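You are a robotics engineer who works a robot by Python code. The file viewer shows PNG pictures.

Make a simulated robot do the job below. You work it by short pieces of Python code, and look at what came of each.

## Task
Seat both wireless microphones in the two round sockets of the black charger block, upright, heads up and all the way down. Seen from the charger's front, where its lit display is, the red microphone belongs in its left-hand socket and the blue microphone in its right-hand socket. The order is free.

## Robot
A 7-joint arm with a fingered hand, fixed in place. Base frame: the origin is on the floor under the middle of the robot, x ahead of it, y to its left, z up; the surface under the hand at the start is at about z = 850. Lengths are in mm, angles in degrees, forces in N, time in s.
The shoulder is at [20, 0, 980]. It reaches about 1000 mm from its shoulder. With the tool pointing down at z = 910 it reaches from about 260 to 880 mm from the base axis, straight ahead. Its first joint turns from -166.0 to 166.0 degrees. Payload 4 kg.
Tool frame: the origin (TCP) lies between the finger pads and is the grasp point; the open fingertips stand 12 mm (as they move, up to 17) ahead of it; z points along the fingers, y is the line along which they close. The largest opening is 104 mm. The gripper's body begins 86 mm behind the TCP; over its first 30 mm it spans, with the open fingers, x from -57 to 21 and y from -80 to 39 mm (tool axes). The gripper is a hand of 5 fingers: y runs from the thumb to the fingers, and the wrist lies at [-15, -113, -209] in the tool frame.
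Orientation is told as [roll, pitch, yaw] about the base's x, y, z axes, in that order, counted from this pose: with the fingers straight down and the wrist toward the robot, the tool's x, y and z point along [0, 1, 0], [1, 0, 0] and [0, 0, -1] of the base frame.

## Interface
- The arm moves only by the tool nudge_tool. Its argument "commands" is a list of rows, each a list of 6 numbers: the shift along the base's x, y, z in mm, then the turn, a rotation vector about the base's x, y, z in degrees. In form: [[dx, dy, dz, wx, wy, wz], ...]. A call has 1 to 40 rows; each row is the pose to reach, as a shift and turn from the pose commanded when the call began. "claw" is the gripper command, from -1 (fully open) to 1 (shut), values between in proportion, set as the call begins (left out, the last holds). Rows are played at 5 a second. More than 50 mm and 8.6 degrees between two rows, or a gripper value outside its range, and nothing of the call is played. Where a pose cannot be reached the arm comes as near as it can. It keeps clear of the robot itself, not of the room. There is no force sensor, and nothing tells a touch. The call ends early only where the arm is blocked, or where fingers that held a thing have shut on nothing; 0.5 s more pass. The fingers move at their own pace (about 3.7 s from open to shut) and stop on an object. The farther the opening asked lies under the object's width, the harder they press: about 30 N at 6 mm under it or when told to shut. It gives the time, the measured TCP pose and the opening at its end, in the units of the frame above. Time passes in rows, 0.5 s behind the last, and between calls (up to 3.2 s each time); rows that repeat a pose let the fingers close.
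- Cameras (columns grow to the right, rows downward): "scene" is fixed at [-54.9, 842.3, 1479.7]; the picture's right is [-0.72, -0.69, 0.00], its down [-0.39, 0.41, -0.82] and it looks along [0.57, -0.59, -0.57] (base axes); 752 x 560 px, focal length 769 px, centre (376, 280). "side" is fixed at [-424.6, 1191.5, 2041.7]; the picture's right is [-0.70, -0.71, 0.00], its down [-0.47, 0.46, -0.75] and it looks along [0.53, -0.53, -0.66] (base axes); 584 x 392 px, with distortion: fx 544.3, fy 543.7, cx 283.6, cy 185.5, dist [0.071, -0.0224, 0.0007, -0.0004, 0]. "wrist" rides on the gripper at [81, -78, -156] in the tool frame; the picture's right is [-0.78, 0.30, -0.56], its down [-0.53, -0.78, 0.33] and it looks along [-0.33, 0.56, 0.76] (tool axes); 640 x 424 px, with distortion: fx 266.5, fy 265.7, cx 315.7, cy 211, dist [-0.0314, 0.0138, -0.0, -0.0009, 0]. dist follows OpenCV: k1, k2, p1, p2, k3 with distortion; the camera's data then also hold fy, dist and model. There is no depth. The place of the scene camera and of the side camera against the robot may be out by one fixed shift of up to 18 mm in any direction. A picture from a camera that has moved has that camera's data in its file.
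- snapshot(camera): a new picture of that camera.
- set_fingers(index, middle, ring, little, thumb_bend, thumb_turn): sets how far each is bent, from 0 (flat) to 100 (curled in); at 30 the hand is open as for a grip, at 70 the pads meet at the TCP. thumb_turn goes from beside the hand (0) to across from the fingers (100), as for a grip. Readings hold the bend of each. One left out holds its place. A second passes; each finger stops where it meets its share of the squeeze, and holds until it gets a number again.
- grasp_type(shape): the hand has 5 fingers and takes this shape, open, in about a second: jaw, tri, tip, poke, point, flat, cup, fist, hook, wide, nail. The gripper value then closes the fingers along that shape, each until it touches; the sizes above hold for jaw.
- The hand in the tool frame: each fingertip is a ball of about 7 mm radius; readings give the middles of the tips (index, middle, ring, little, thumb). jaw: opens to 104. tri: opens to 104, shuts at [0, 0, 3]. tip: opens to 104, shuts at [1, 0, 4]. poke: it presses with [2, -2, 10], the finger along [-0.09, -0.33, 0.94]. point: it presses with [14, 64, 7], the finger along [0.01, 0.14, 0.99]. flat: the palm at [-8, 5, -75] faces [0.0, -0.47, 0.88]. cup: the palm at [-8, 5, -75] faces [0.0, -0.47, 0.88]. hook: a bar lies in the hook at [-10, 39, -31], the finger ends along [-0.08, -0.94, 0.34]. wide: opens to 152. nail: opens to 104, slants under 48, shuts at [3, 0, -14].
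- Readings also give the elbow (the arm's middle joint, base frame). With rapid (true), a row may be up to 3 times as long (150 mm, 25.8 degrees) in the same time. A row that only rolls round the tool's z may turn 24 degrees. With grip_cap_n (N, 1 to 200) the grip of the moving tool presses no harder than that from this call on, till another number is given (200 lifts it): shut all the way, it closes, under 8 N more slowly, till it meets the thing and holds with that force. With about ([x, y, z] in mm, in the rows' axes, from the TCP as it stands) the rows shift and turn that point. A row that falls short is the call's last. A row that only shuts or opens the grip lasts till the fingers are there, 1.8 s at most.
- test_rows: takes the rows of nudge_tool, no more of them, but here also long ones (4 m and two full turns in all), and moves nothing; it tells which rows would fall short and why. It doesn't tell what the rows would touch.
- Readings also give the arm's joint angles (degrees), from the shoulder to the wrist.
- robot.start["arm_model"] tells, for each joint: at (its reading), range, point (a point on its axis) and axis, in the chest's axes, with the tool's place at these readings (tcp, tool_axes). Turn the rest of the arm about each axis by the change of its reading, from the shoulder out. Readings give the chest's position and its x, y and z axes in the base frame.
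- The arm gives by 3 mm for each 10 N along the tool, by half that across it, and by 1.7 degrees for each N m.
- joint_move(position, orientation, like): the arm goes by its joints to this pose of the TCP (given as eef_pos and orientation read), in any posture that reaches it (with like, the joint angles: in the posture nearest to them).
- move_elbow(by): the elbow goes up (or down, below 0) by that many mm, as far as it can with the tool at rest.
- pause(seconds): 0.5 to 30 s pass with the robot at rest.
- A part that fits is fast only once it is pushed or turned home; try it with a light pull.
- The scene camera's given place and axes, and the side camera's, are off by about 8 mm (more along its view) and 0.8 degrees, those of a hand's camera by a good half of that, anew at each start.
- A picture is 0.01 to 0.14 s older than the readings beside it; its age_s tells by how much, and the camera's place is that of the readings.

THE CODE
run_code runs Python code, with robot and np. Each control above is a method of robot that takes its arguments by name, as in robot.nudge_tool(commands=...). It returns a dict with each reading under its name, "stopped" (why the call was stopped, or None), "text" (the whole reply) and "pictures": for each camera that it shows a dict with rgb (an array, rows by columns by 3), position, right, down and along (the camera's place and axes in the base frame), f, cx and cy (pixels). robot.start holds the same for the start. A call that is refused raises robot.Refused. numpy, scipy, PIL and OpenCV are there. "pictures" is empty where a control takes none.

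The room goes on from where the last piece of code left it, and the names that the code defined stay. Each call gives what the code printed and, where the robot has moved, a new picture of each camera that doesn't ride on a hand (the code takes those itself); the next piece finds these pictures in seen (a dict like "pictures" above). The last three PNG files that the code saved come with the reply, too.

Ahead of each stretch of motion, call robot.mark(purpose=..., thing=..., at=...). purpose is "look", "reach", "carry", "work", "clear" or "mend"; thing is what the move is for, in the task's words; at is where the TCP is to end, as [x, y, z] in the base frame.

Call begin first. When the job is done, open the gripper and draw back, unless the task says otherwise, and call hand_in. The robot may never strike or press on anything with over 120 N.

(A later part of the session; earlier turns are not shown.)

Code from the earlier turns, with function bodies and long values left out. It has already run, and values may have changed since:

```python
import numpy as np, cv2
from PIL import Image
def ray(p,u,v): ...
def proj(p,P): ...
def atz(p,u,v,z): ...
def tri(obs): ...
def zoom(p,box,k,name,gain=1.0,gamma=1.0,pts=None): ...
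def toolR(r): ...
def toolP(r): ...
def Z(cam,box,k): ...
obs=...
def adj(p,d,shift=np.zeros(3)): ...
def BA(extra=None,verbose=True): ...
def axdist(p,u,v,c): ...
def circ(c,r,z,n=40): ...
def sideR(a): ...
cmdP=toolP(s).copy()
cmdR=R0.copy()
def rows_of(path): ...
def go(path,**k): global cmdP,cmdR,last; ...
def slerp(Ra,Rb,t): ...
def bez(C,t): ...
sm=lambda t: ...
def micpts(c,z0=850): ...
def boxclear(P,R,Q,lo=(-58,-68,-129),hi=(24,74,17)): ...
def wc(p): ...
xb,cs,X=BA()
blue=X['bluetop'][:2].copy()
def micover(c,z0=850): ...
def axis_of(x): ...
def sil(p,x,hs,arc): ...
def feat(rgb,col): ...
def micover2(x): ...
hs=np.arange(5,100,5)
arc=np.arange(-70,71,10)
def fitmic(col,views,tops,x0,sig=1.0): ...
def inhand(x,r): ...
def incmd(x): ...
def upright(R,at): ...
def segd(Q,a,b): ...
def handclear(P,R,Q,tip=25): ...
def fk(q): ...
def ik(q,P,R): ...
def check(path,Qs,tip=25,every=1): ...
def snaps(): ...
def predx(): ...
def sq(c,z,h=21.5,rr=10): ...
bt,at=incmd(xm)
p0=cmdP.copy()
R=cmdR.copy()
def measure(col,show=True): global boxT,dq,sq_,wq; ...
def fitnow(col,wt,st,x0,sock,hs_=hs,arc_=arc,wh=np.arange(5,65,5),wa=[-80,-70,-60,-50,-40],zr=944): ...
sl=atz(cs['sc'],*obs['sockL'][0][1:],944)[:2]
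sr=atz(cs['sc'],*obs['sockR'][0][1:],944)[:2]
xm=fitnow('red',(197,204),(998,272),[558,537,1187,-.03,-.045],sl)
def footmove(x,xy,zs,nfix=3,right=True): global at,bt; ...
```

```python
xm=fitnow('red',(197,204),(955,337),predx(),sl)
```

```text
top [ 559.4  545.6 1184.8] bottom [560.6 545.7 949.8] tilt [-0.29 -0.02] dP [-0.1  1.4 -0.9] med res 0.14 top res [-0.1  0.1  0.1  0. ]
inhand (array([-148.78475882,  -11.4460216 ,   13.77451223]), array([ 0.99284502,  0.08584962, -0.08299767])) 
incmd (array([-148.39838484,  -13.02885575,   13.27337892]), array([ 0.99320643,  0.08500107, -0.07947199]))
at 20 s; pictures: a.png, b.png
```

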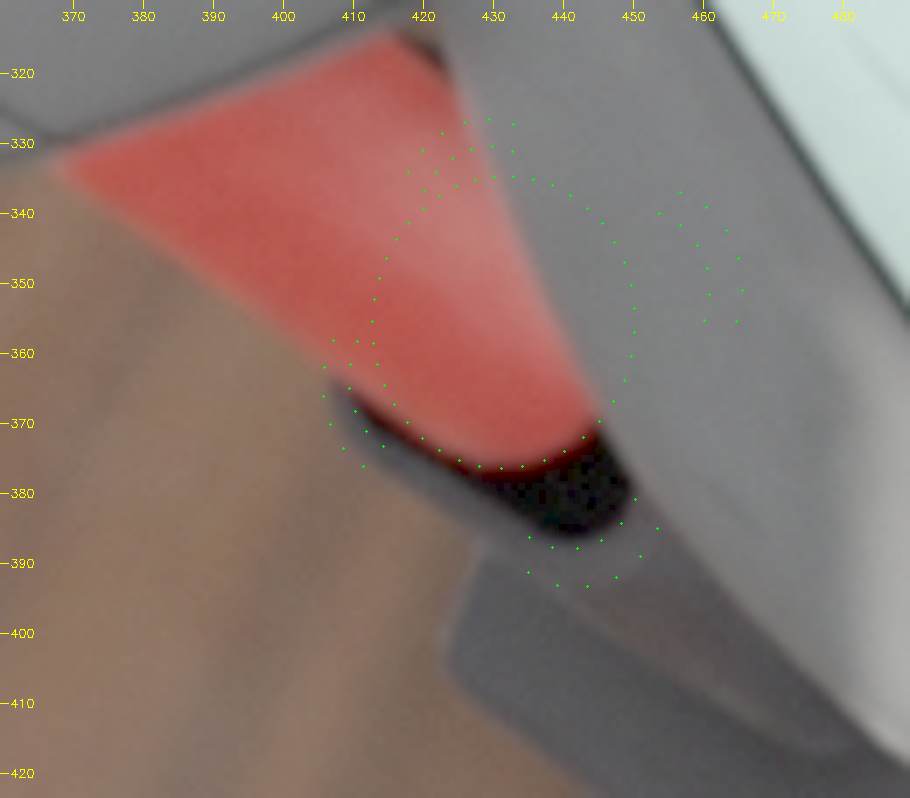

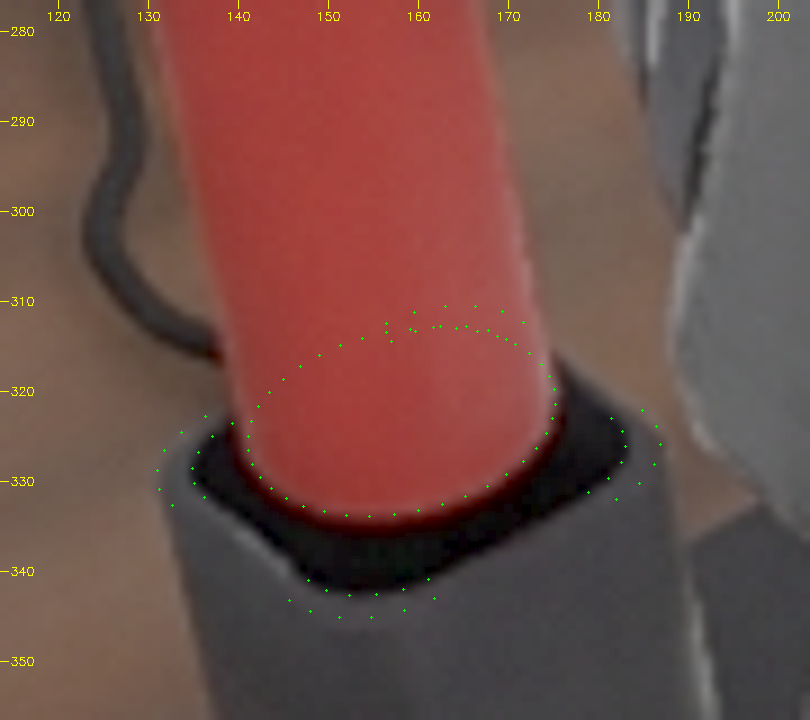

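```python
r=footmove(xm,np.array([561.,545.]),[947.5,945,942,939,936],right=False,nfix=2)
def show(sock):
    global wq,sq_,dq
    wq,sq_,dq=snaps();P=np.vstack([micover2(predx()),sq(sock,944,21.2)])
    zoom(wq,(180,150,500,424),3,'a.png',gamma=.6,pts=proj(wc(wq),P)-.5)
    zoom(sq_,(70,70,320,420),3,'b.png',gamma=.6,pts=proj(cs['sc'],P)-.5)
show(sl)
```

```text
clock: 20.9
eef_pos: [560.6, 545.0, 1087.1]
orientation: [85.5, -4.8, -70.9]
finger_gap: 23.4
shape: jaw
bend: [60.0, 61.0, 61.0, 67.0, 57.0, 97.0]
fingertips: [[6.1, 19.9, 3.9], [-11.3, 19.9, 4.0], [-28.7, 18.8, 1.8], [-42.9, 14.0, -12.6], [9.9, -23.0, 2.0]]
joint angles: [-90.8, 87.8, -103.7, 57.8, 16.3, 52.7, 156.9]
elbow: [12.4, 381.6, 995.2]
joints allow a turn about the tool's z of: [60.0, -80.0]
chest position: [-1.3, 1.0, 979.7]
chest axes: [[1.0, 0.0, 0.0], [0.0, 1.0, -0.0001], [0.0, 0.0001, 1.0]]
cmd [ 559.   544.2 1085.5] err [1.6 0.8 1.6] [ 0.08  0.24 -0.15] stopped None
at 21 s; pictures: scene, side, a.png, b.png
```

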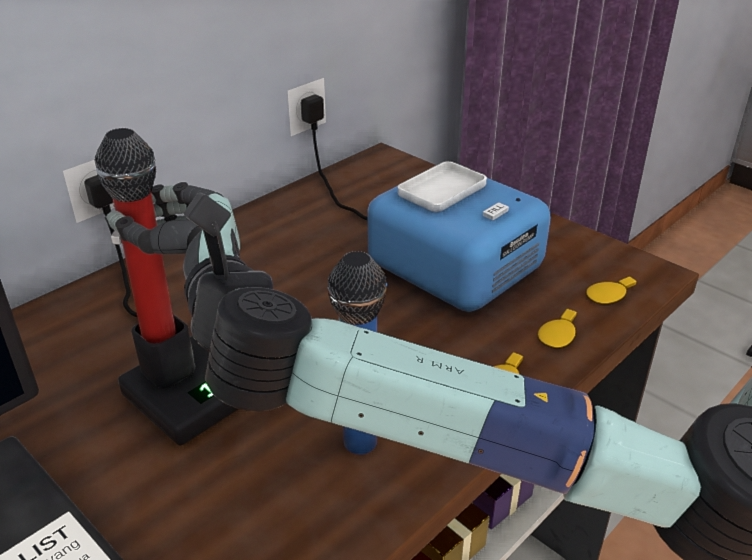

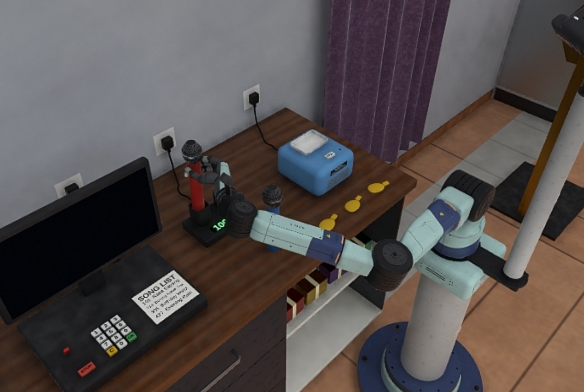

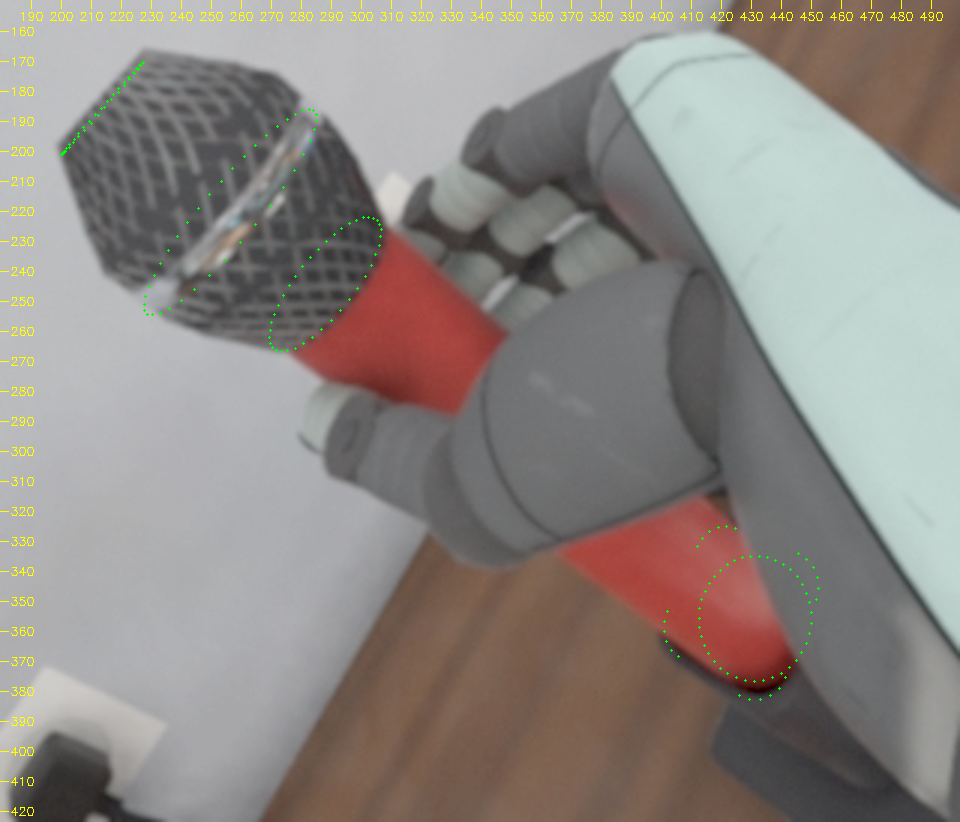

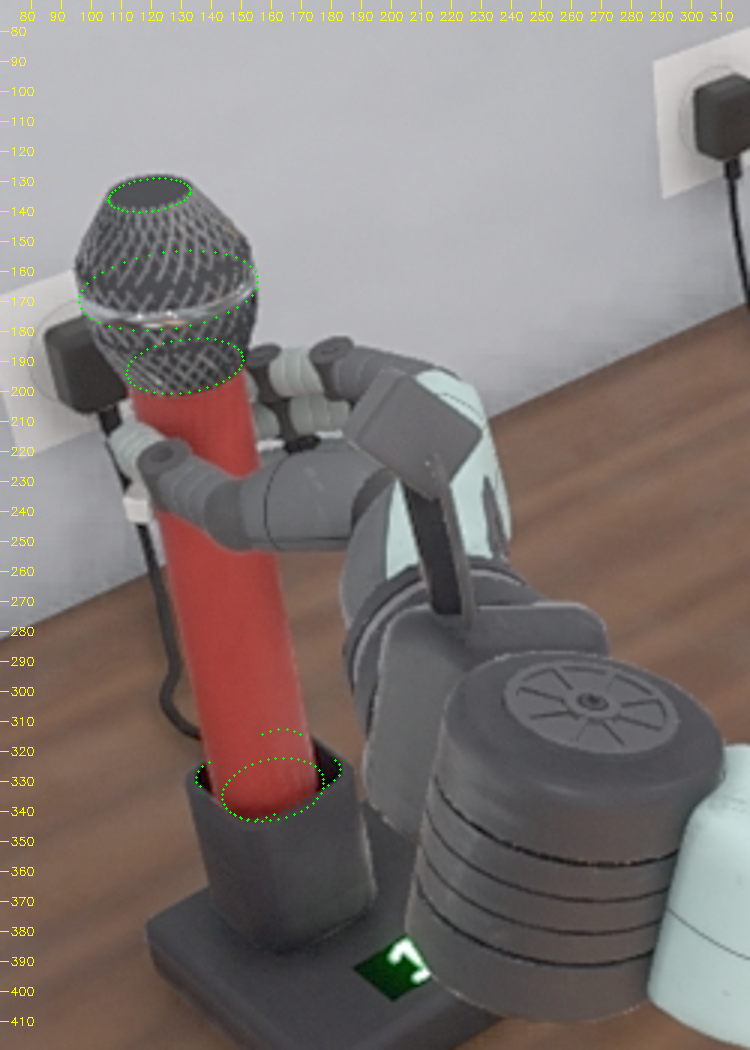

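```python
def down(zs):
    b=cmdP+cmdR@bt;return go([(cmdP+[0,0,z-b[2]],cmdR) for z in zs])
r=down([932,926,919,912,905,899,894,890,888]);show(sl)
```

```text
clock: 23.2
eef_pos: [559.4, 543.9, 1037.2]
orientation: [85.5, -4.8, -70.9]
finger_gap: 23.4
shape: jaw
bend: [60.0, 61.0, 61.0, 67.0, 57.0, 97.0]
fingertips: [[6.1, 19.9, 3.9], [-11.3, 19.9, 4.0], [-28.7, 18.8, 1.8], [-42.9, 14.0, -12.6], [9.9, -23.0, 2.0]]
joint angles: [-91.7, 92.3, -102.5, 60.0, 16.9, 51.6, 160.6]
elbow: [6.7, 379.9, 967.6]
joints allow a turn about the tool's z of: [60.0, -80.0]
chest position: [-1.3, 1.0, 979.7]
chest axes: [[1.0, 0.0, -0.0001], [0.0, 1.0, 0.0], [0.0001, 0.0, 1.0]]
cmd [ 559.   544.2 1037.5] err [ 0.4 -0.3 -0.3] [ 0.08  0.24 -0.15] stopped None
at 23 s; pictures: scene, side, a.png, b.png
```

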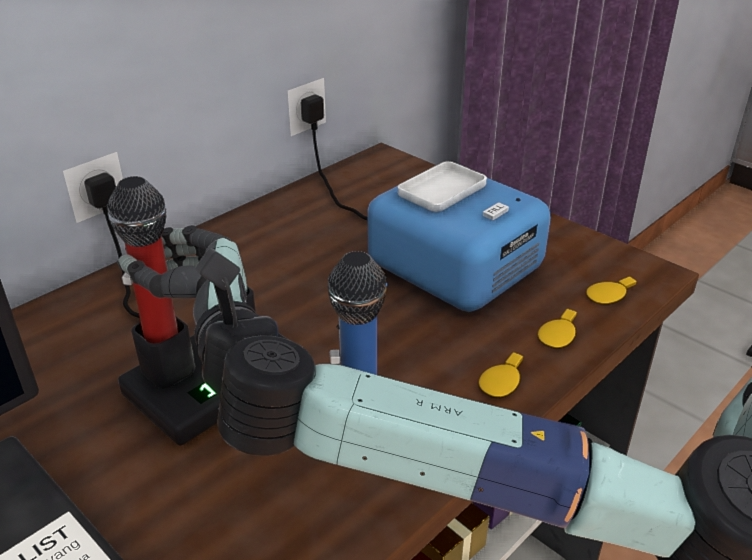

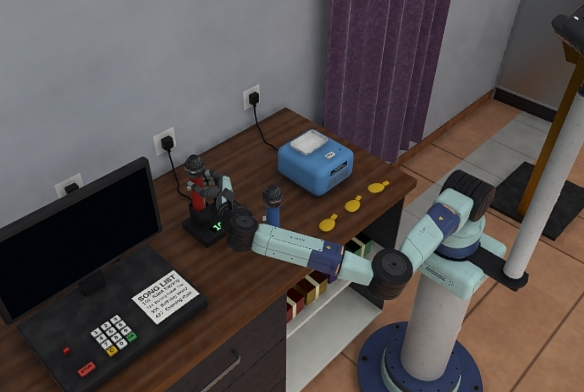

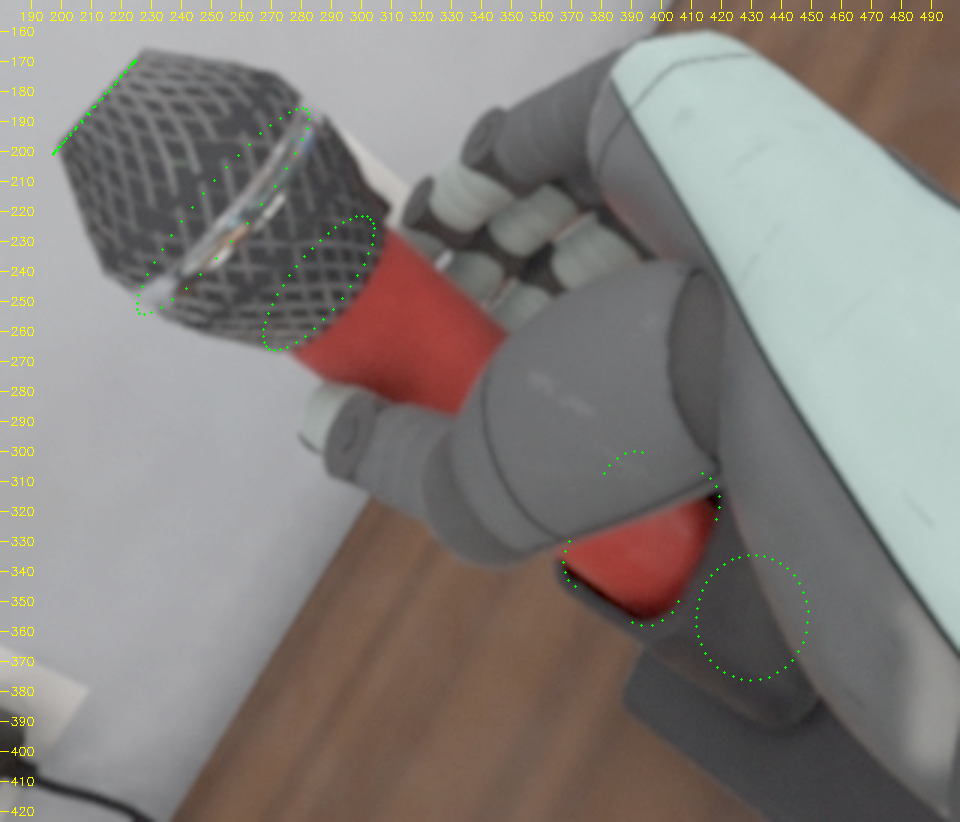

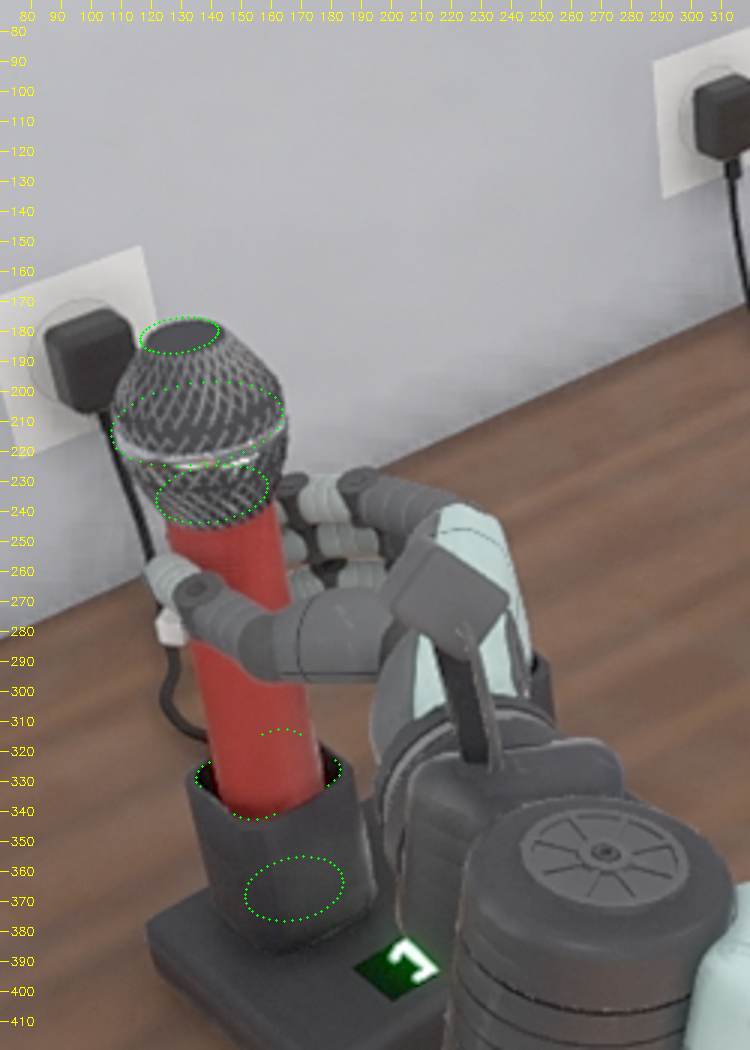

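```python
r=down([885,882,879,877,876]);show(sl)
```

```text
clock: 24.4
eef_pos: [559.4, 544.6, 1031.3]
orientation: [85.9, -5.2, -70.9]
finger_gap: 23.4
shape: jaw
bend: [60.0, 61.0, 61.0, 67.0, 57.0, 96.0]
fingertips: [[7.3, 19.8, 3.5], [-11.3, 19.9, 4.0], [-26.7, 19.3, -0.5], [-41.9, 14.1, -11.8], [10.0, -23.1, 1.9]]
joint angles: [-91.6, 93.1, -102.7, 59.8, 16.7, 51.7, 161.4]
elbow: [9.7, 381.7, 958.6]
joints allow a turn about the tool's z of: [60.0, -70.0]
chest position: [-1.5, 0.8, 979.7]
chest axes: [[1.0, 0.0, 0.0002], [0.0, 1.0, 0.0002], [-0.0002, -0.0002, 1.0]]
cmd [ 559.   544.2 1025.5] err [0.4 0.4 5.8] [-0.17 -0.27 -0.12] stopped None
at 24 s; pictures: scene, side, a.png, b.png
```

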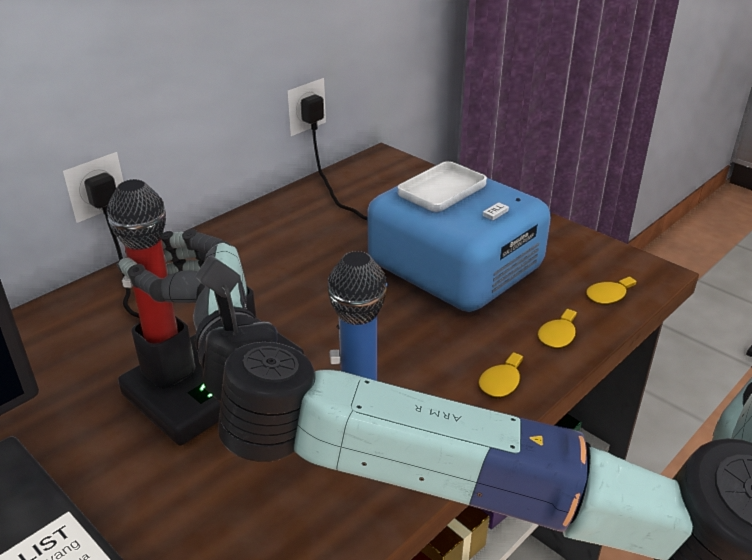

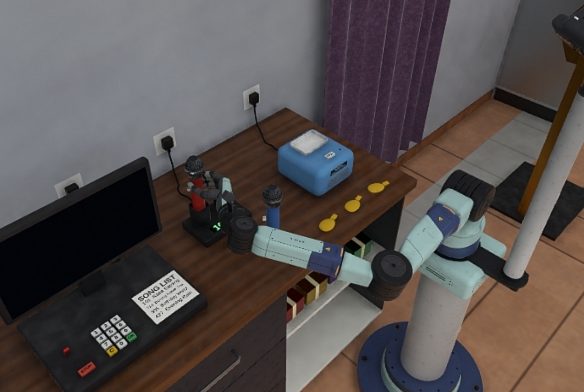

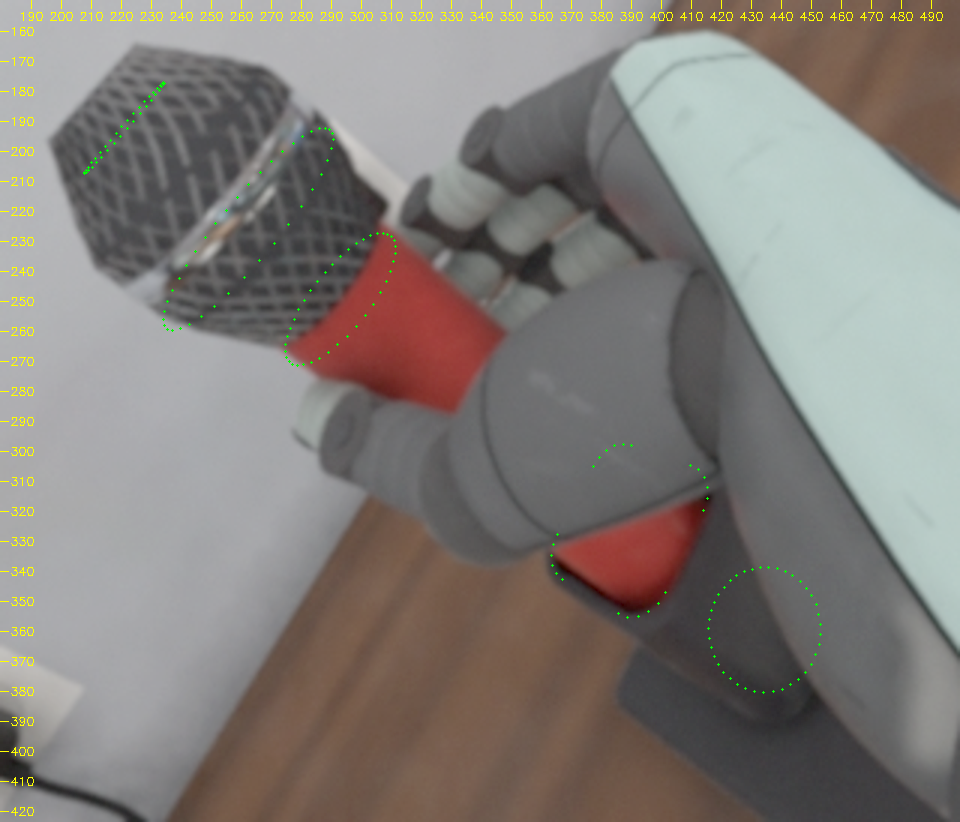

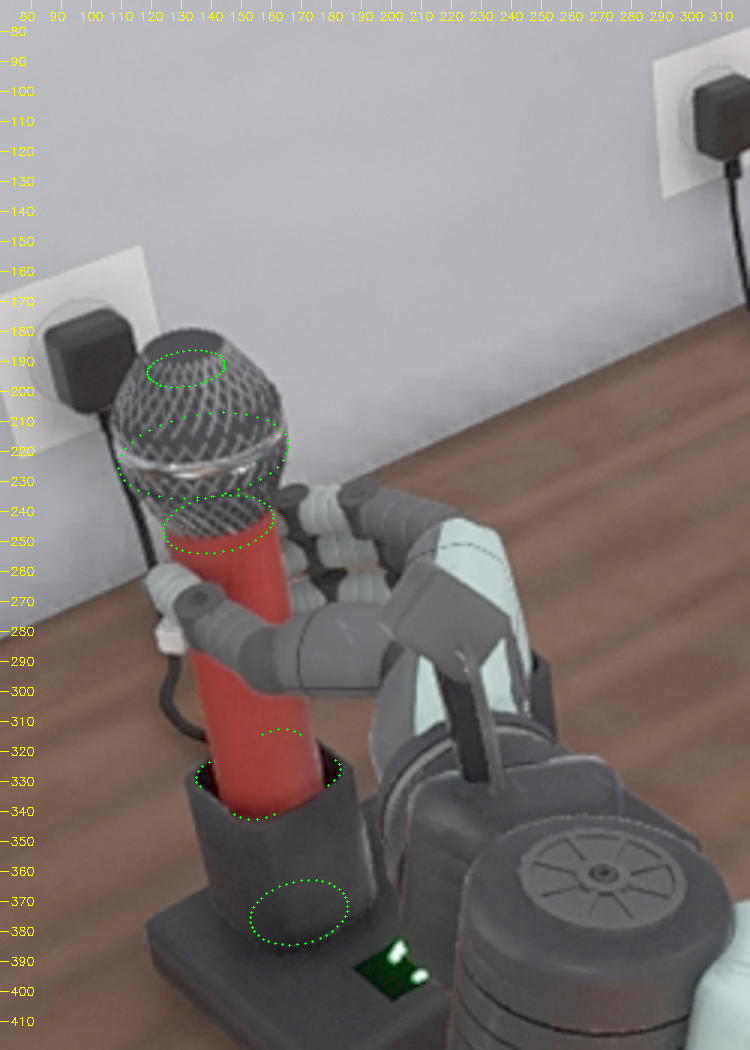

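```python
robot.mark(purpose='clear',thing='red microphone',at=[500.,550.,1031.])
p0=cmdP+[0,0,5]
r=go([(p0-[0,0,2],cmdR),(p0,cmdR),(p0,cmdR)],claw=-0.45)
from scipy.interpolate import CubicSpline
def spline(W,n):
    W=np.array(W,float);d=np.r_[0,np.cumsum(np.linalg.norm(np.diff(W,axis=0),axis=1))];c=CubicSpline(d,W,bc_type='natural')
    return [c(d[-1]*sm(i/n)) for i in range(1,n+1)]
Rb=sideR(28);zb=Rb[:,2]
Gb=np.r_[blue,1005]-1.0*zb-[-.4,.6,0]
preb=Gb-45*zb
n=24
Ps=spline([cmdP,[510,551,1030],[410,587,1024],[330,578,1017],[275,520,1010],[266,455,1006],Gb-72*zb+[0,5,0],preb],n)
pathb=[(P,slerp(cmdR,Rb,sm((i+1-6)/(n-9)))) for i,P in enumerate(Ps)]
print(check(pathb,[micpts(blue),micpts(sl,884)],tip=46))
print(robot.test_rows(commands=rows_of(pathb))['text'])
wq,sq_,dq=snaps()
zoom(wq,(180,150,500,424),3,'a.png',gamma=.6,pts=proj(wc(wq),micover(sl,884.5))-.5)
zoom(dq,(170,140,270,255),8,'b.png',gamma=.8)
```

```text
clock: 25.6
eef_pos: [558.9, 544.3, 1031.0]
orientation: [85.6, -4.8, -70.9]
finger_gap: 72.7
shape: jaw
bend: [41.0, 41.0, 41.0, 43.0, 43.0, 99.0]
fingertips: [[6.2, 45.0, 3.4], [-11.2, 45.3, 4.2], [-27.0, 45.0, 0.6], [-41.8, 44.2, -13.3], [0.5, -46.1, 3.1]]
joint angles: [-91.7, 92.8, -102.4, 59.8, 16.9, 51.8, 161.2]
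elbow: [6.5, 378.3, 960.2]
joints allow a turn about the tool's z of: [60.0, -80.0]
chest position: [-1.3, 1.0, 979.7]
chest axes: [[1.0, 0.0, 0.0], [0.0, 1.0, 0.0], [0.0, 0.0, 1.0]]
cmd [ 559.   544.2 1030.5] err [-0.1  0.1  0.5] [ 0.11  0.15 -0.14] stopped None
[ 557.  544. 1031.] [ -92.   93. -102.   60.   17.   51.  161.] elbow [  6. 379. 960.] [(47, 56), (16, 173)]
[ 550.  545. 1031.] [ -93.   93. -102.   61.   17.   52.  161.] elbow [ -0. 379. 960.] [(46, 60), (13, 179)]
[ 540.  546. 1030.] [ -94.   93. -102.   62.   17.   52.  161.] elbow [ -9. 378. 959.] [(44, 66), (11, 190)]
[ 526.  548. 1030.] [ -96.   93. -103.   64.   17.   52.  161.] elbow [-21. 377. 958.] [(41, 74), (13, 204)]
[ 509.  551. 1030.] [ -98.   94. -103.   65.   17.   53.  161.] elbow [-34. 375. 956.] [(40, 85), (19, 220)]
[ 490.  557. 1029.] [-100.   94. -103.   65.   17.   55.  161.] elbow [-47. 373. 955.] [(42, 99), (30, 239)]
[ 470.  565. 1028.] [-102.   94. -103.   65.   16.   57.  161.] elbow [-59. 371. 953.] [(41, 118), (46, 260)]
[ 448.  575. 1027.] [-104.   94. -103.   65.   16.   59.  162.] elbow [-72. 368. 951.] [(34, 138), (66, 284)]
[ 423.  584. 1025.] [-106.   95. -103.   65.   16.   60.  162.] elbow [-87. 363. 949.] [(29, 160), (89, 309)]
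[ 397.  589. 1023.] [-109.   95. -104.   66.   16.   62.  163.] elbow [-105.  357.  946.] [(30, 181), (115, 336)]
[ 369.  589. 1021.] [-113.   96. -104.   68.   17.   62.  163.] elbow [-127.  348.  942.] [(31, 201), (143, 363)]
[ 341.  583. 1018.] [-117.   97. -104.   72.   17.   62.  163.] elbow [-152.  336.  936.] [(25, 219), (170, 390)]
[ 316.  570. 1016.] [-122.   98. -103.   77.   17.   61.  163.] elbow [-178.  321.  930.] [(23, 233), (195, 413)]
[ 295.  551. 1013.] [-126.   98. -103.   83.   18.   59.  163.] elbow [-203.  303.  924.] [(26, 243), (217, 433)]
[ 280.  528. 1011.] [-131.   99. -103.   89.   18.   57.  163.] elbow [-225.  284.  918.] [(31, 250), (236, 448)]
[ 269.  506. 1009.] [-135.  100. -102.   94.   19.   55.  163.] elbow [-243.  266.  913.] [(32, 254), (251, 460)]
[ 264.  482. 1007.] [-138.  101. -101.  100.   20.   52.  162.] elbow [-256.  251.  908.] [(35, 255), (263, 467)]
[ 265.  459. 1006.] [-140.  101. -101.  105.   20.   49.  162.] elbow [-266.  239.  906.] [(39, 252), (270, 470)]
[ 272.  436. 1005.] [-142.  101. -100.  109.   21.   45.  161.] elbow [-272.  231.  905.] [(46, 246), (274, 468)]
[ 281.  422. 1005.] [-142.  101.  -99.  112.   22.   42.  161.] elbow [-273.  231.  906.] [(50, 237), (273, 462)]
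[ 293.  419. 1005.] [-140.  101.  -99.  112.   22.   40.  160.] elbow [-268.  237.  907.] [(47, 227), (265, 452)]
[ 303.  422. 1005.] [-139.  101.  -99.  112.   22.   39.  160.] elbow [-261.  246.  909.] [(39, 217), (255, 441)]
[ 309.  426. 1005.] [-138.  101.  -99.  111.   22.   39.  160.] elbow [-256.  252.  910.] [(34, 210), (248, 434)]
[ 312.  427. 1005.] [-137.  101.  -99.  111.   22.   39.  160.] elbow [-254.  254.  910.] [(32, 208), (245, 432)]
11
every row is in reach
fingertips at the last pose, as now bent (base frame): [[336.0, 390.0, 1012.0], [336.0, 390.0, 995.0], [333.0, 388.0, 979.0], [321.0, 382.0, 964.0], [293.0, 470.0, 1007.0]]
at 26 s; pictures: scene, side, a.png, b.png
```

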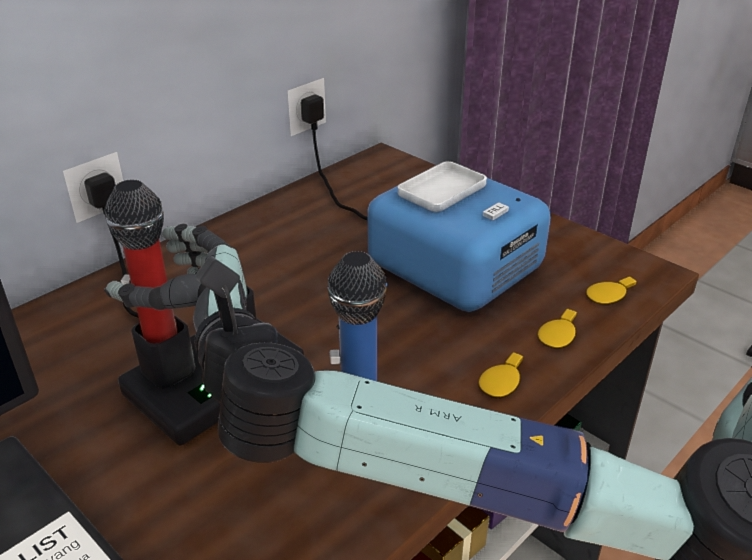

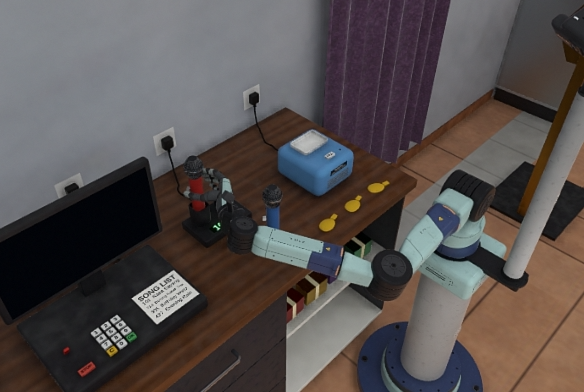

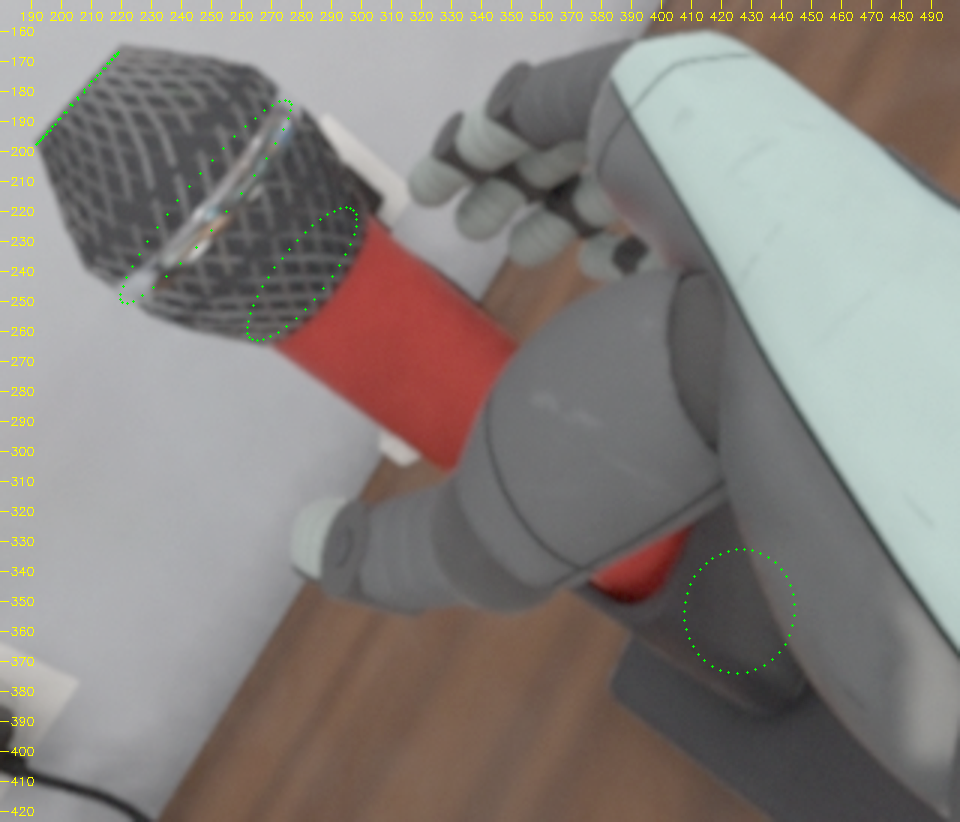

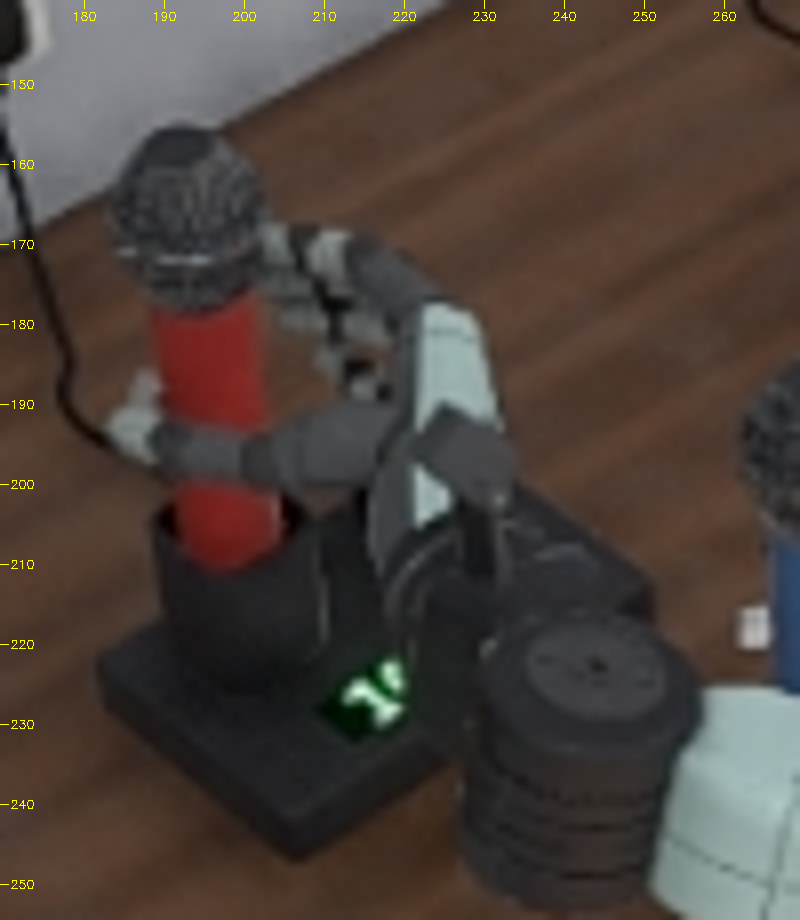

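```python
n=26
Ps=spline([cmdP,[510,547,1030],[410,588,1024],[328,581,1017],[274,522,1010],[267,457,1006],Gb-72*zb+[0,5,0],preb],n)
pathb=[(P,slerp(cmdR,Rb,sm((i+1-7)/(n-10)))) for i,P in enumerate(Ps)]
assert check(pathb,[micpts(blue)],tip=46,every=30)>=22
assert check(pathb,[micpts(sl,884)],tip=46,every=30)>=11
robot.mark(purpose='reach',thing='blue microphone',at=[float(v) for v in Gb])
r=go(pathb)
wq,sq_,dq=snaps()
P=np.vstack([micover(blue),micover(sl,884.5),sq(sr,944,21.2),sq(sl,944,21.2)])
zoom(wq,(130,130,450,400),4,'a.png',gamma=.6,pts=proj(wc(wq),P)-.5)
zoom(sq_,(90,160,420,470),3,'b.png',gamma=.7,pts=proj(cs['sc'],P)-.5)
```

```text
[ 557.  544. 1031.] [ -92.   93. -102.   60.   17.   51.  161.] elbow [  6. 379. 960.] [(47, 56)]
[ 312.  427. 1005.] [-137.  101.  -99.  111.   22.   39.  160.] elbow [-254.  254.  910.] [(32, 208)]
[ 557.  544. 1031.] [ -92.   93. -102.   60.   17.   51.  161.] elbow [  6. 379. 960.] [(16, 172)]
[ 312.  427. 1005.] [-137.  101.  -99.  111.   22.   39.  160.] elbow [-254.  254.  910.] [(245, 432)]
clock: 31.2
eef_pos: [311.5, 427.2, 1006.1]
orientation: [89.8, 0.1, -61.9]
finger_gap: 72.7
shape: jaw
bend: [41.0, 41.0, 41.0, 42.0, 43.0, 99.0]
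fingertips: [[5.7, 45.6, 3.7], [-11.2, 45.3, 4.2], [-27.0, 45.0, 0.6], [-41.8, 44.9, -12.5], [0.5, -46.1, 3.1]]
joint angles: [-136.9, 100.8, -99.6, 110.5, 23.4, 38.9, 159.3]
elbow: [-250.4, 252.5, 908.7]
joints allow a turn about the tool's z of: [110.0, -60.0]
chest position: [-1.3, 1.0, 979.7]
chest axes: [[1.0, 0.0, 0.0], [0.0, 1.0, 0.0], [0.0, 0.0, 1.0]]
cmd [ 311.5  426.9 1005. ] err [-0.   0.3  1.1] [-0.01  0.22  0.1 ] stopped None
at 31 s; pictures: scene, side, a.png, b.png
```

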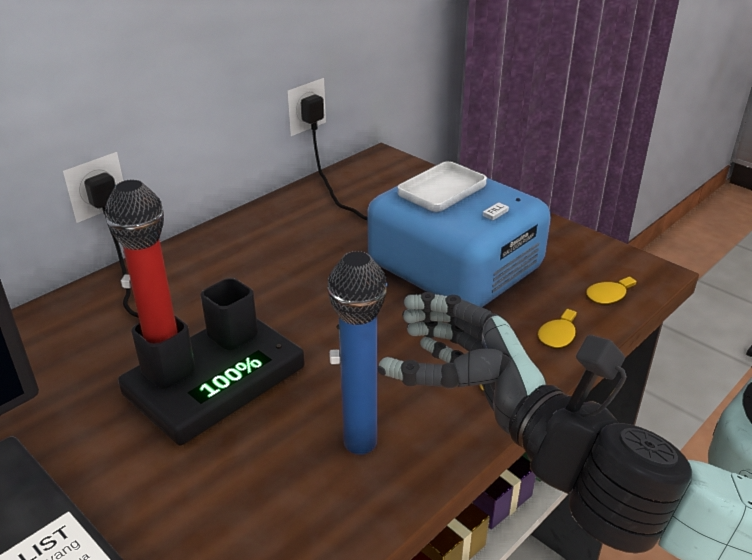

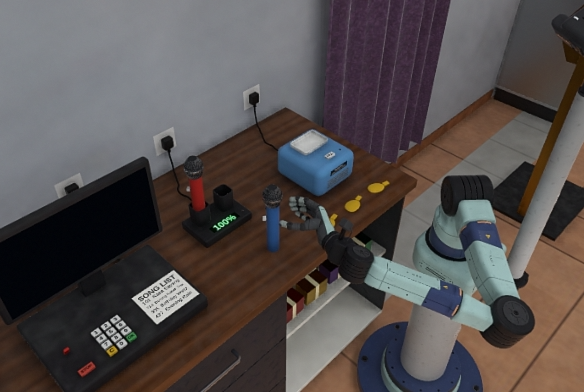

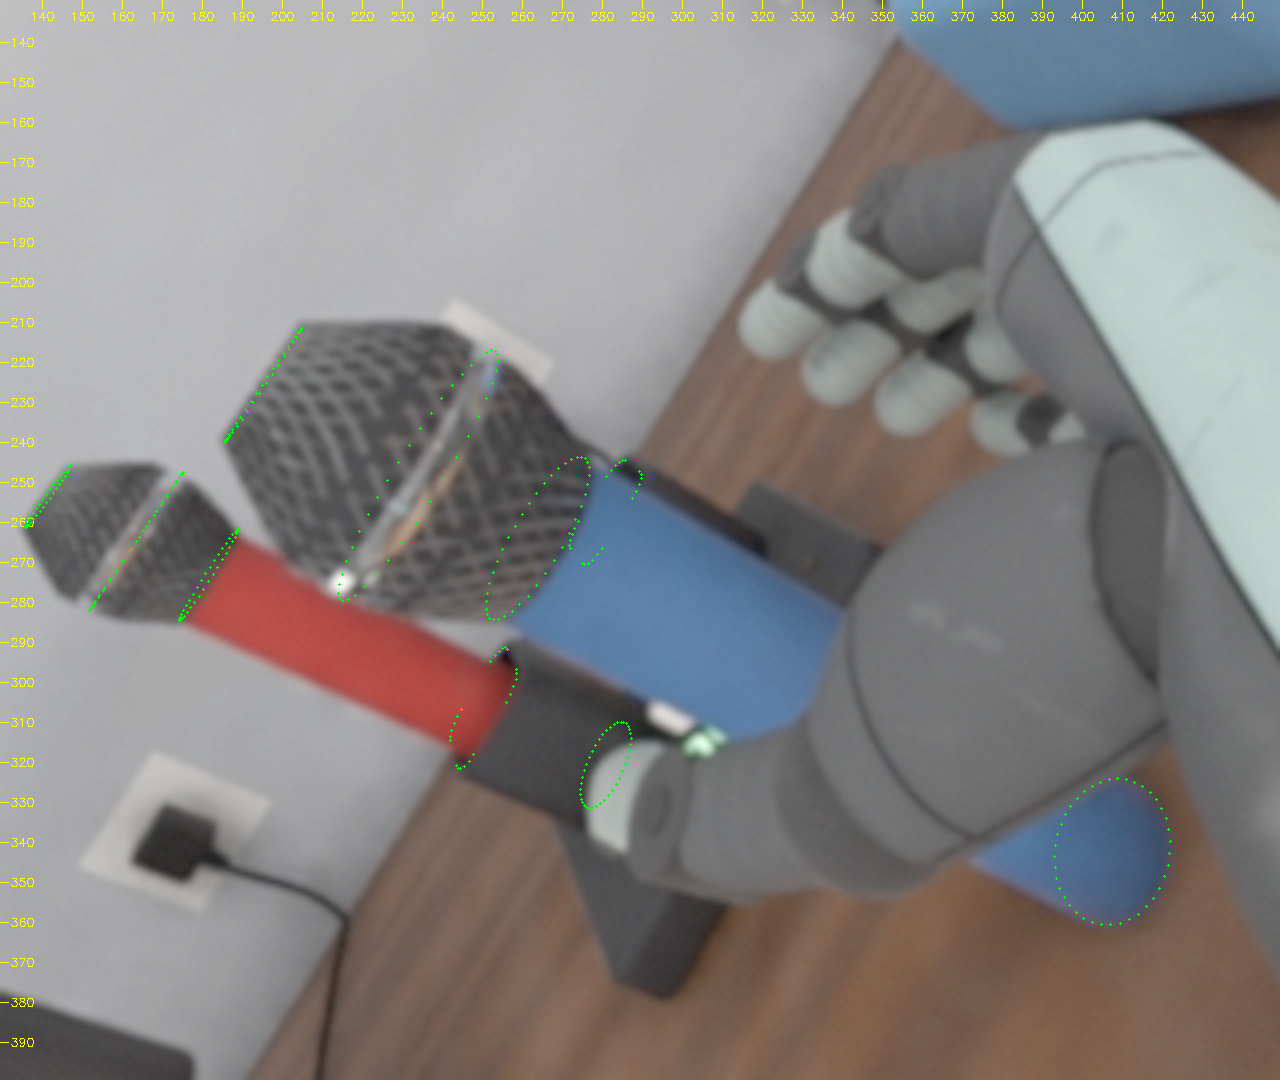

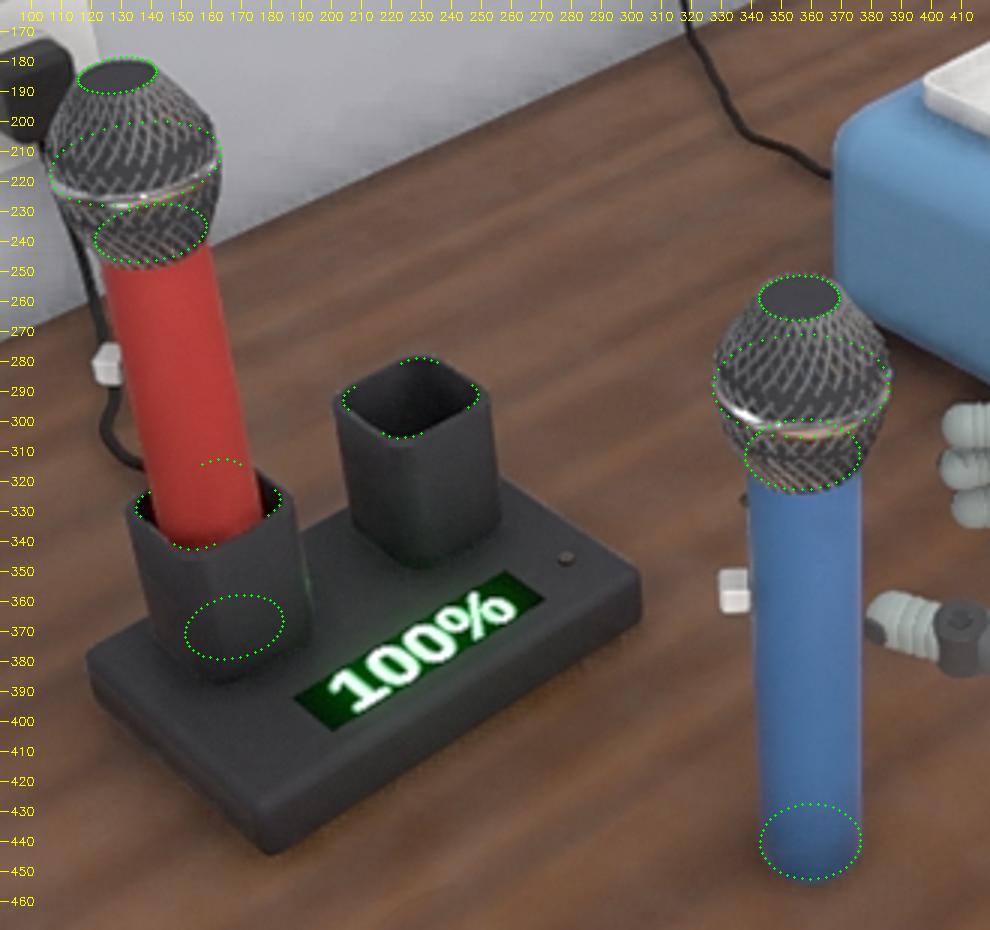

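```python
p0=cmdP.copy()
r=go([(p0+(Gb-p0)*sm(i/5),Rb) for i in range(1,6)])
assert r['stopped'] is None and np.linalg.norm(toolP(r)-Gb)<3.5
r=go([(Gb,Rb)],claw=1,grip_cap_n=25)
assert 18<r['finger_gap']<38
robot.mark(purpose='carry',thing='blue microphone',at=[float(sr[0]),float(sr[1]),1040.])
bt=np.array([-157.,-10,5]);at=np.array([.9979,.057,-.032])
r=go([(Gb+np.array([0,0,60])*sm(i/6),Rb) for i in range(1,7)])
measure('blue')
```

```text
clock: 32.7
eef_pos: [351.2, 448.4, 1004.9]
orientation: [89.8, 0.2, -62.0]
finger_gap: 72.7
shape: jaw
bend: [41.0, 41.0, 41.0, 42.0, 43.0, 99.0]
fingertips: [[5.7, 45.6, 3.7], [-11.2, 45.3, 4.2], [-27.0, 45.0, 0.6], [-41.8, 44.9, -12.5], [0.5, -46.1, 3.1]]
joint angles: [-130.0, 100.2, -99.6, 105.5, 24.2, 36.9, 159.6]
elbow: [-219.7, 288.4, 913.5]
joints allow a turn about the tool's z of: [110.0, -60.0]
chest position: [-1.3, 1.0, 979.7]
chest axes: [[1.0, 0.0, 0.0], [0.0, 1.0, 0.0], [0.0, 0.0, 1.0]]
cmd [ 351.3  448.  1005. ] err [-0.1  0.4 -0.1] [0.08 0.27 0.  ] stopped None
clock: 35.3
eef_pos: [351.3, 448.4, 1004.6]
orientation: [89.9, -0.2, -61.8]
finger_gap: 26.0
shape: jaw
bend: [61.0, 61.0, 61.0, 47.0, 56.0, 100.0]
fingertips: [[6.6, 18.7, 4.3], [-11.2, 18.4, 4.1], [-28.2, 19.4, 0.5], [-42.3, 38.6, -10.7], [0.2, -25.2, 2.7]]
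joint angles: [-130.0, 100.3, -99.6, 105.6, 24.1, 36.8, 159.5]
elbow: [-222.0, 284.6, 912.2]
joints allow a turn about the tool's z of: [110.0, -60.0]
chest position: [-1.3, 1.0, 979.7]
chest axes: [[1.0, 0.0, 0.0], [0.0, 1.0, 0.0], [0.0, 0.0, 1.0]]
cmd [ 351.3  448.  1005. ] err [ 0.   0.4 -0.4] [-0.22 -0.01  0.2 ] stopped None
clock: 37.0
eef_pos: [352.2, 448.4, 1064.9]
orientation: [89.8, 0.1, -61.9]
finger_gap: 25.9
shape: jaw
bend: [61.0, 61.0, 61.0, 45.0, 56.0, 100.0]
fingertips: [[6.6, 18.7, 4.3], [-11.2, 18.4, 4.1], [-27.0, 18.8, -0.5], [-41.9, 40.3, -12.9], [1.2, -25.0, 3.0]]
joint angles: [-129.0, 94.1, -104.4, 104.4, 21.6, 37.1, 154.2]
elbow: [-216.6, 292.7, 953.3]
joints allow a turn about the tool's z of: [190.0, -60.0]
chest position: [-1.3, 1.0, 979.7]
chest axes: [[1.0, 0.0, 0.0], [0.0, 1.0, 0.0], [0.0, 0.0, 1.0]]
cmd [ 351.3  448.  1065. ] err [ 0.9  0.4 -0.1] [-0.01  0.22  0.1 ] stopped None
(325, 165, 395, 225)
at 37 s; pictures: scene, side, tops.png
```

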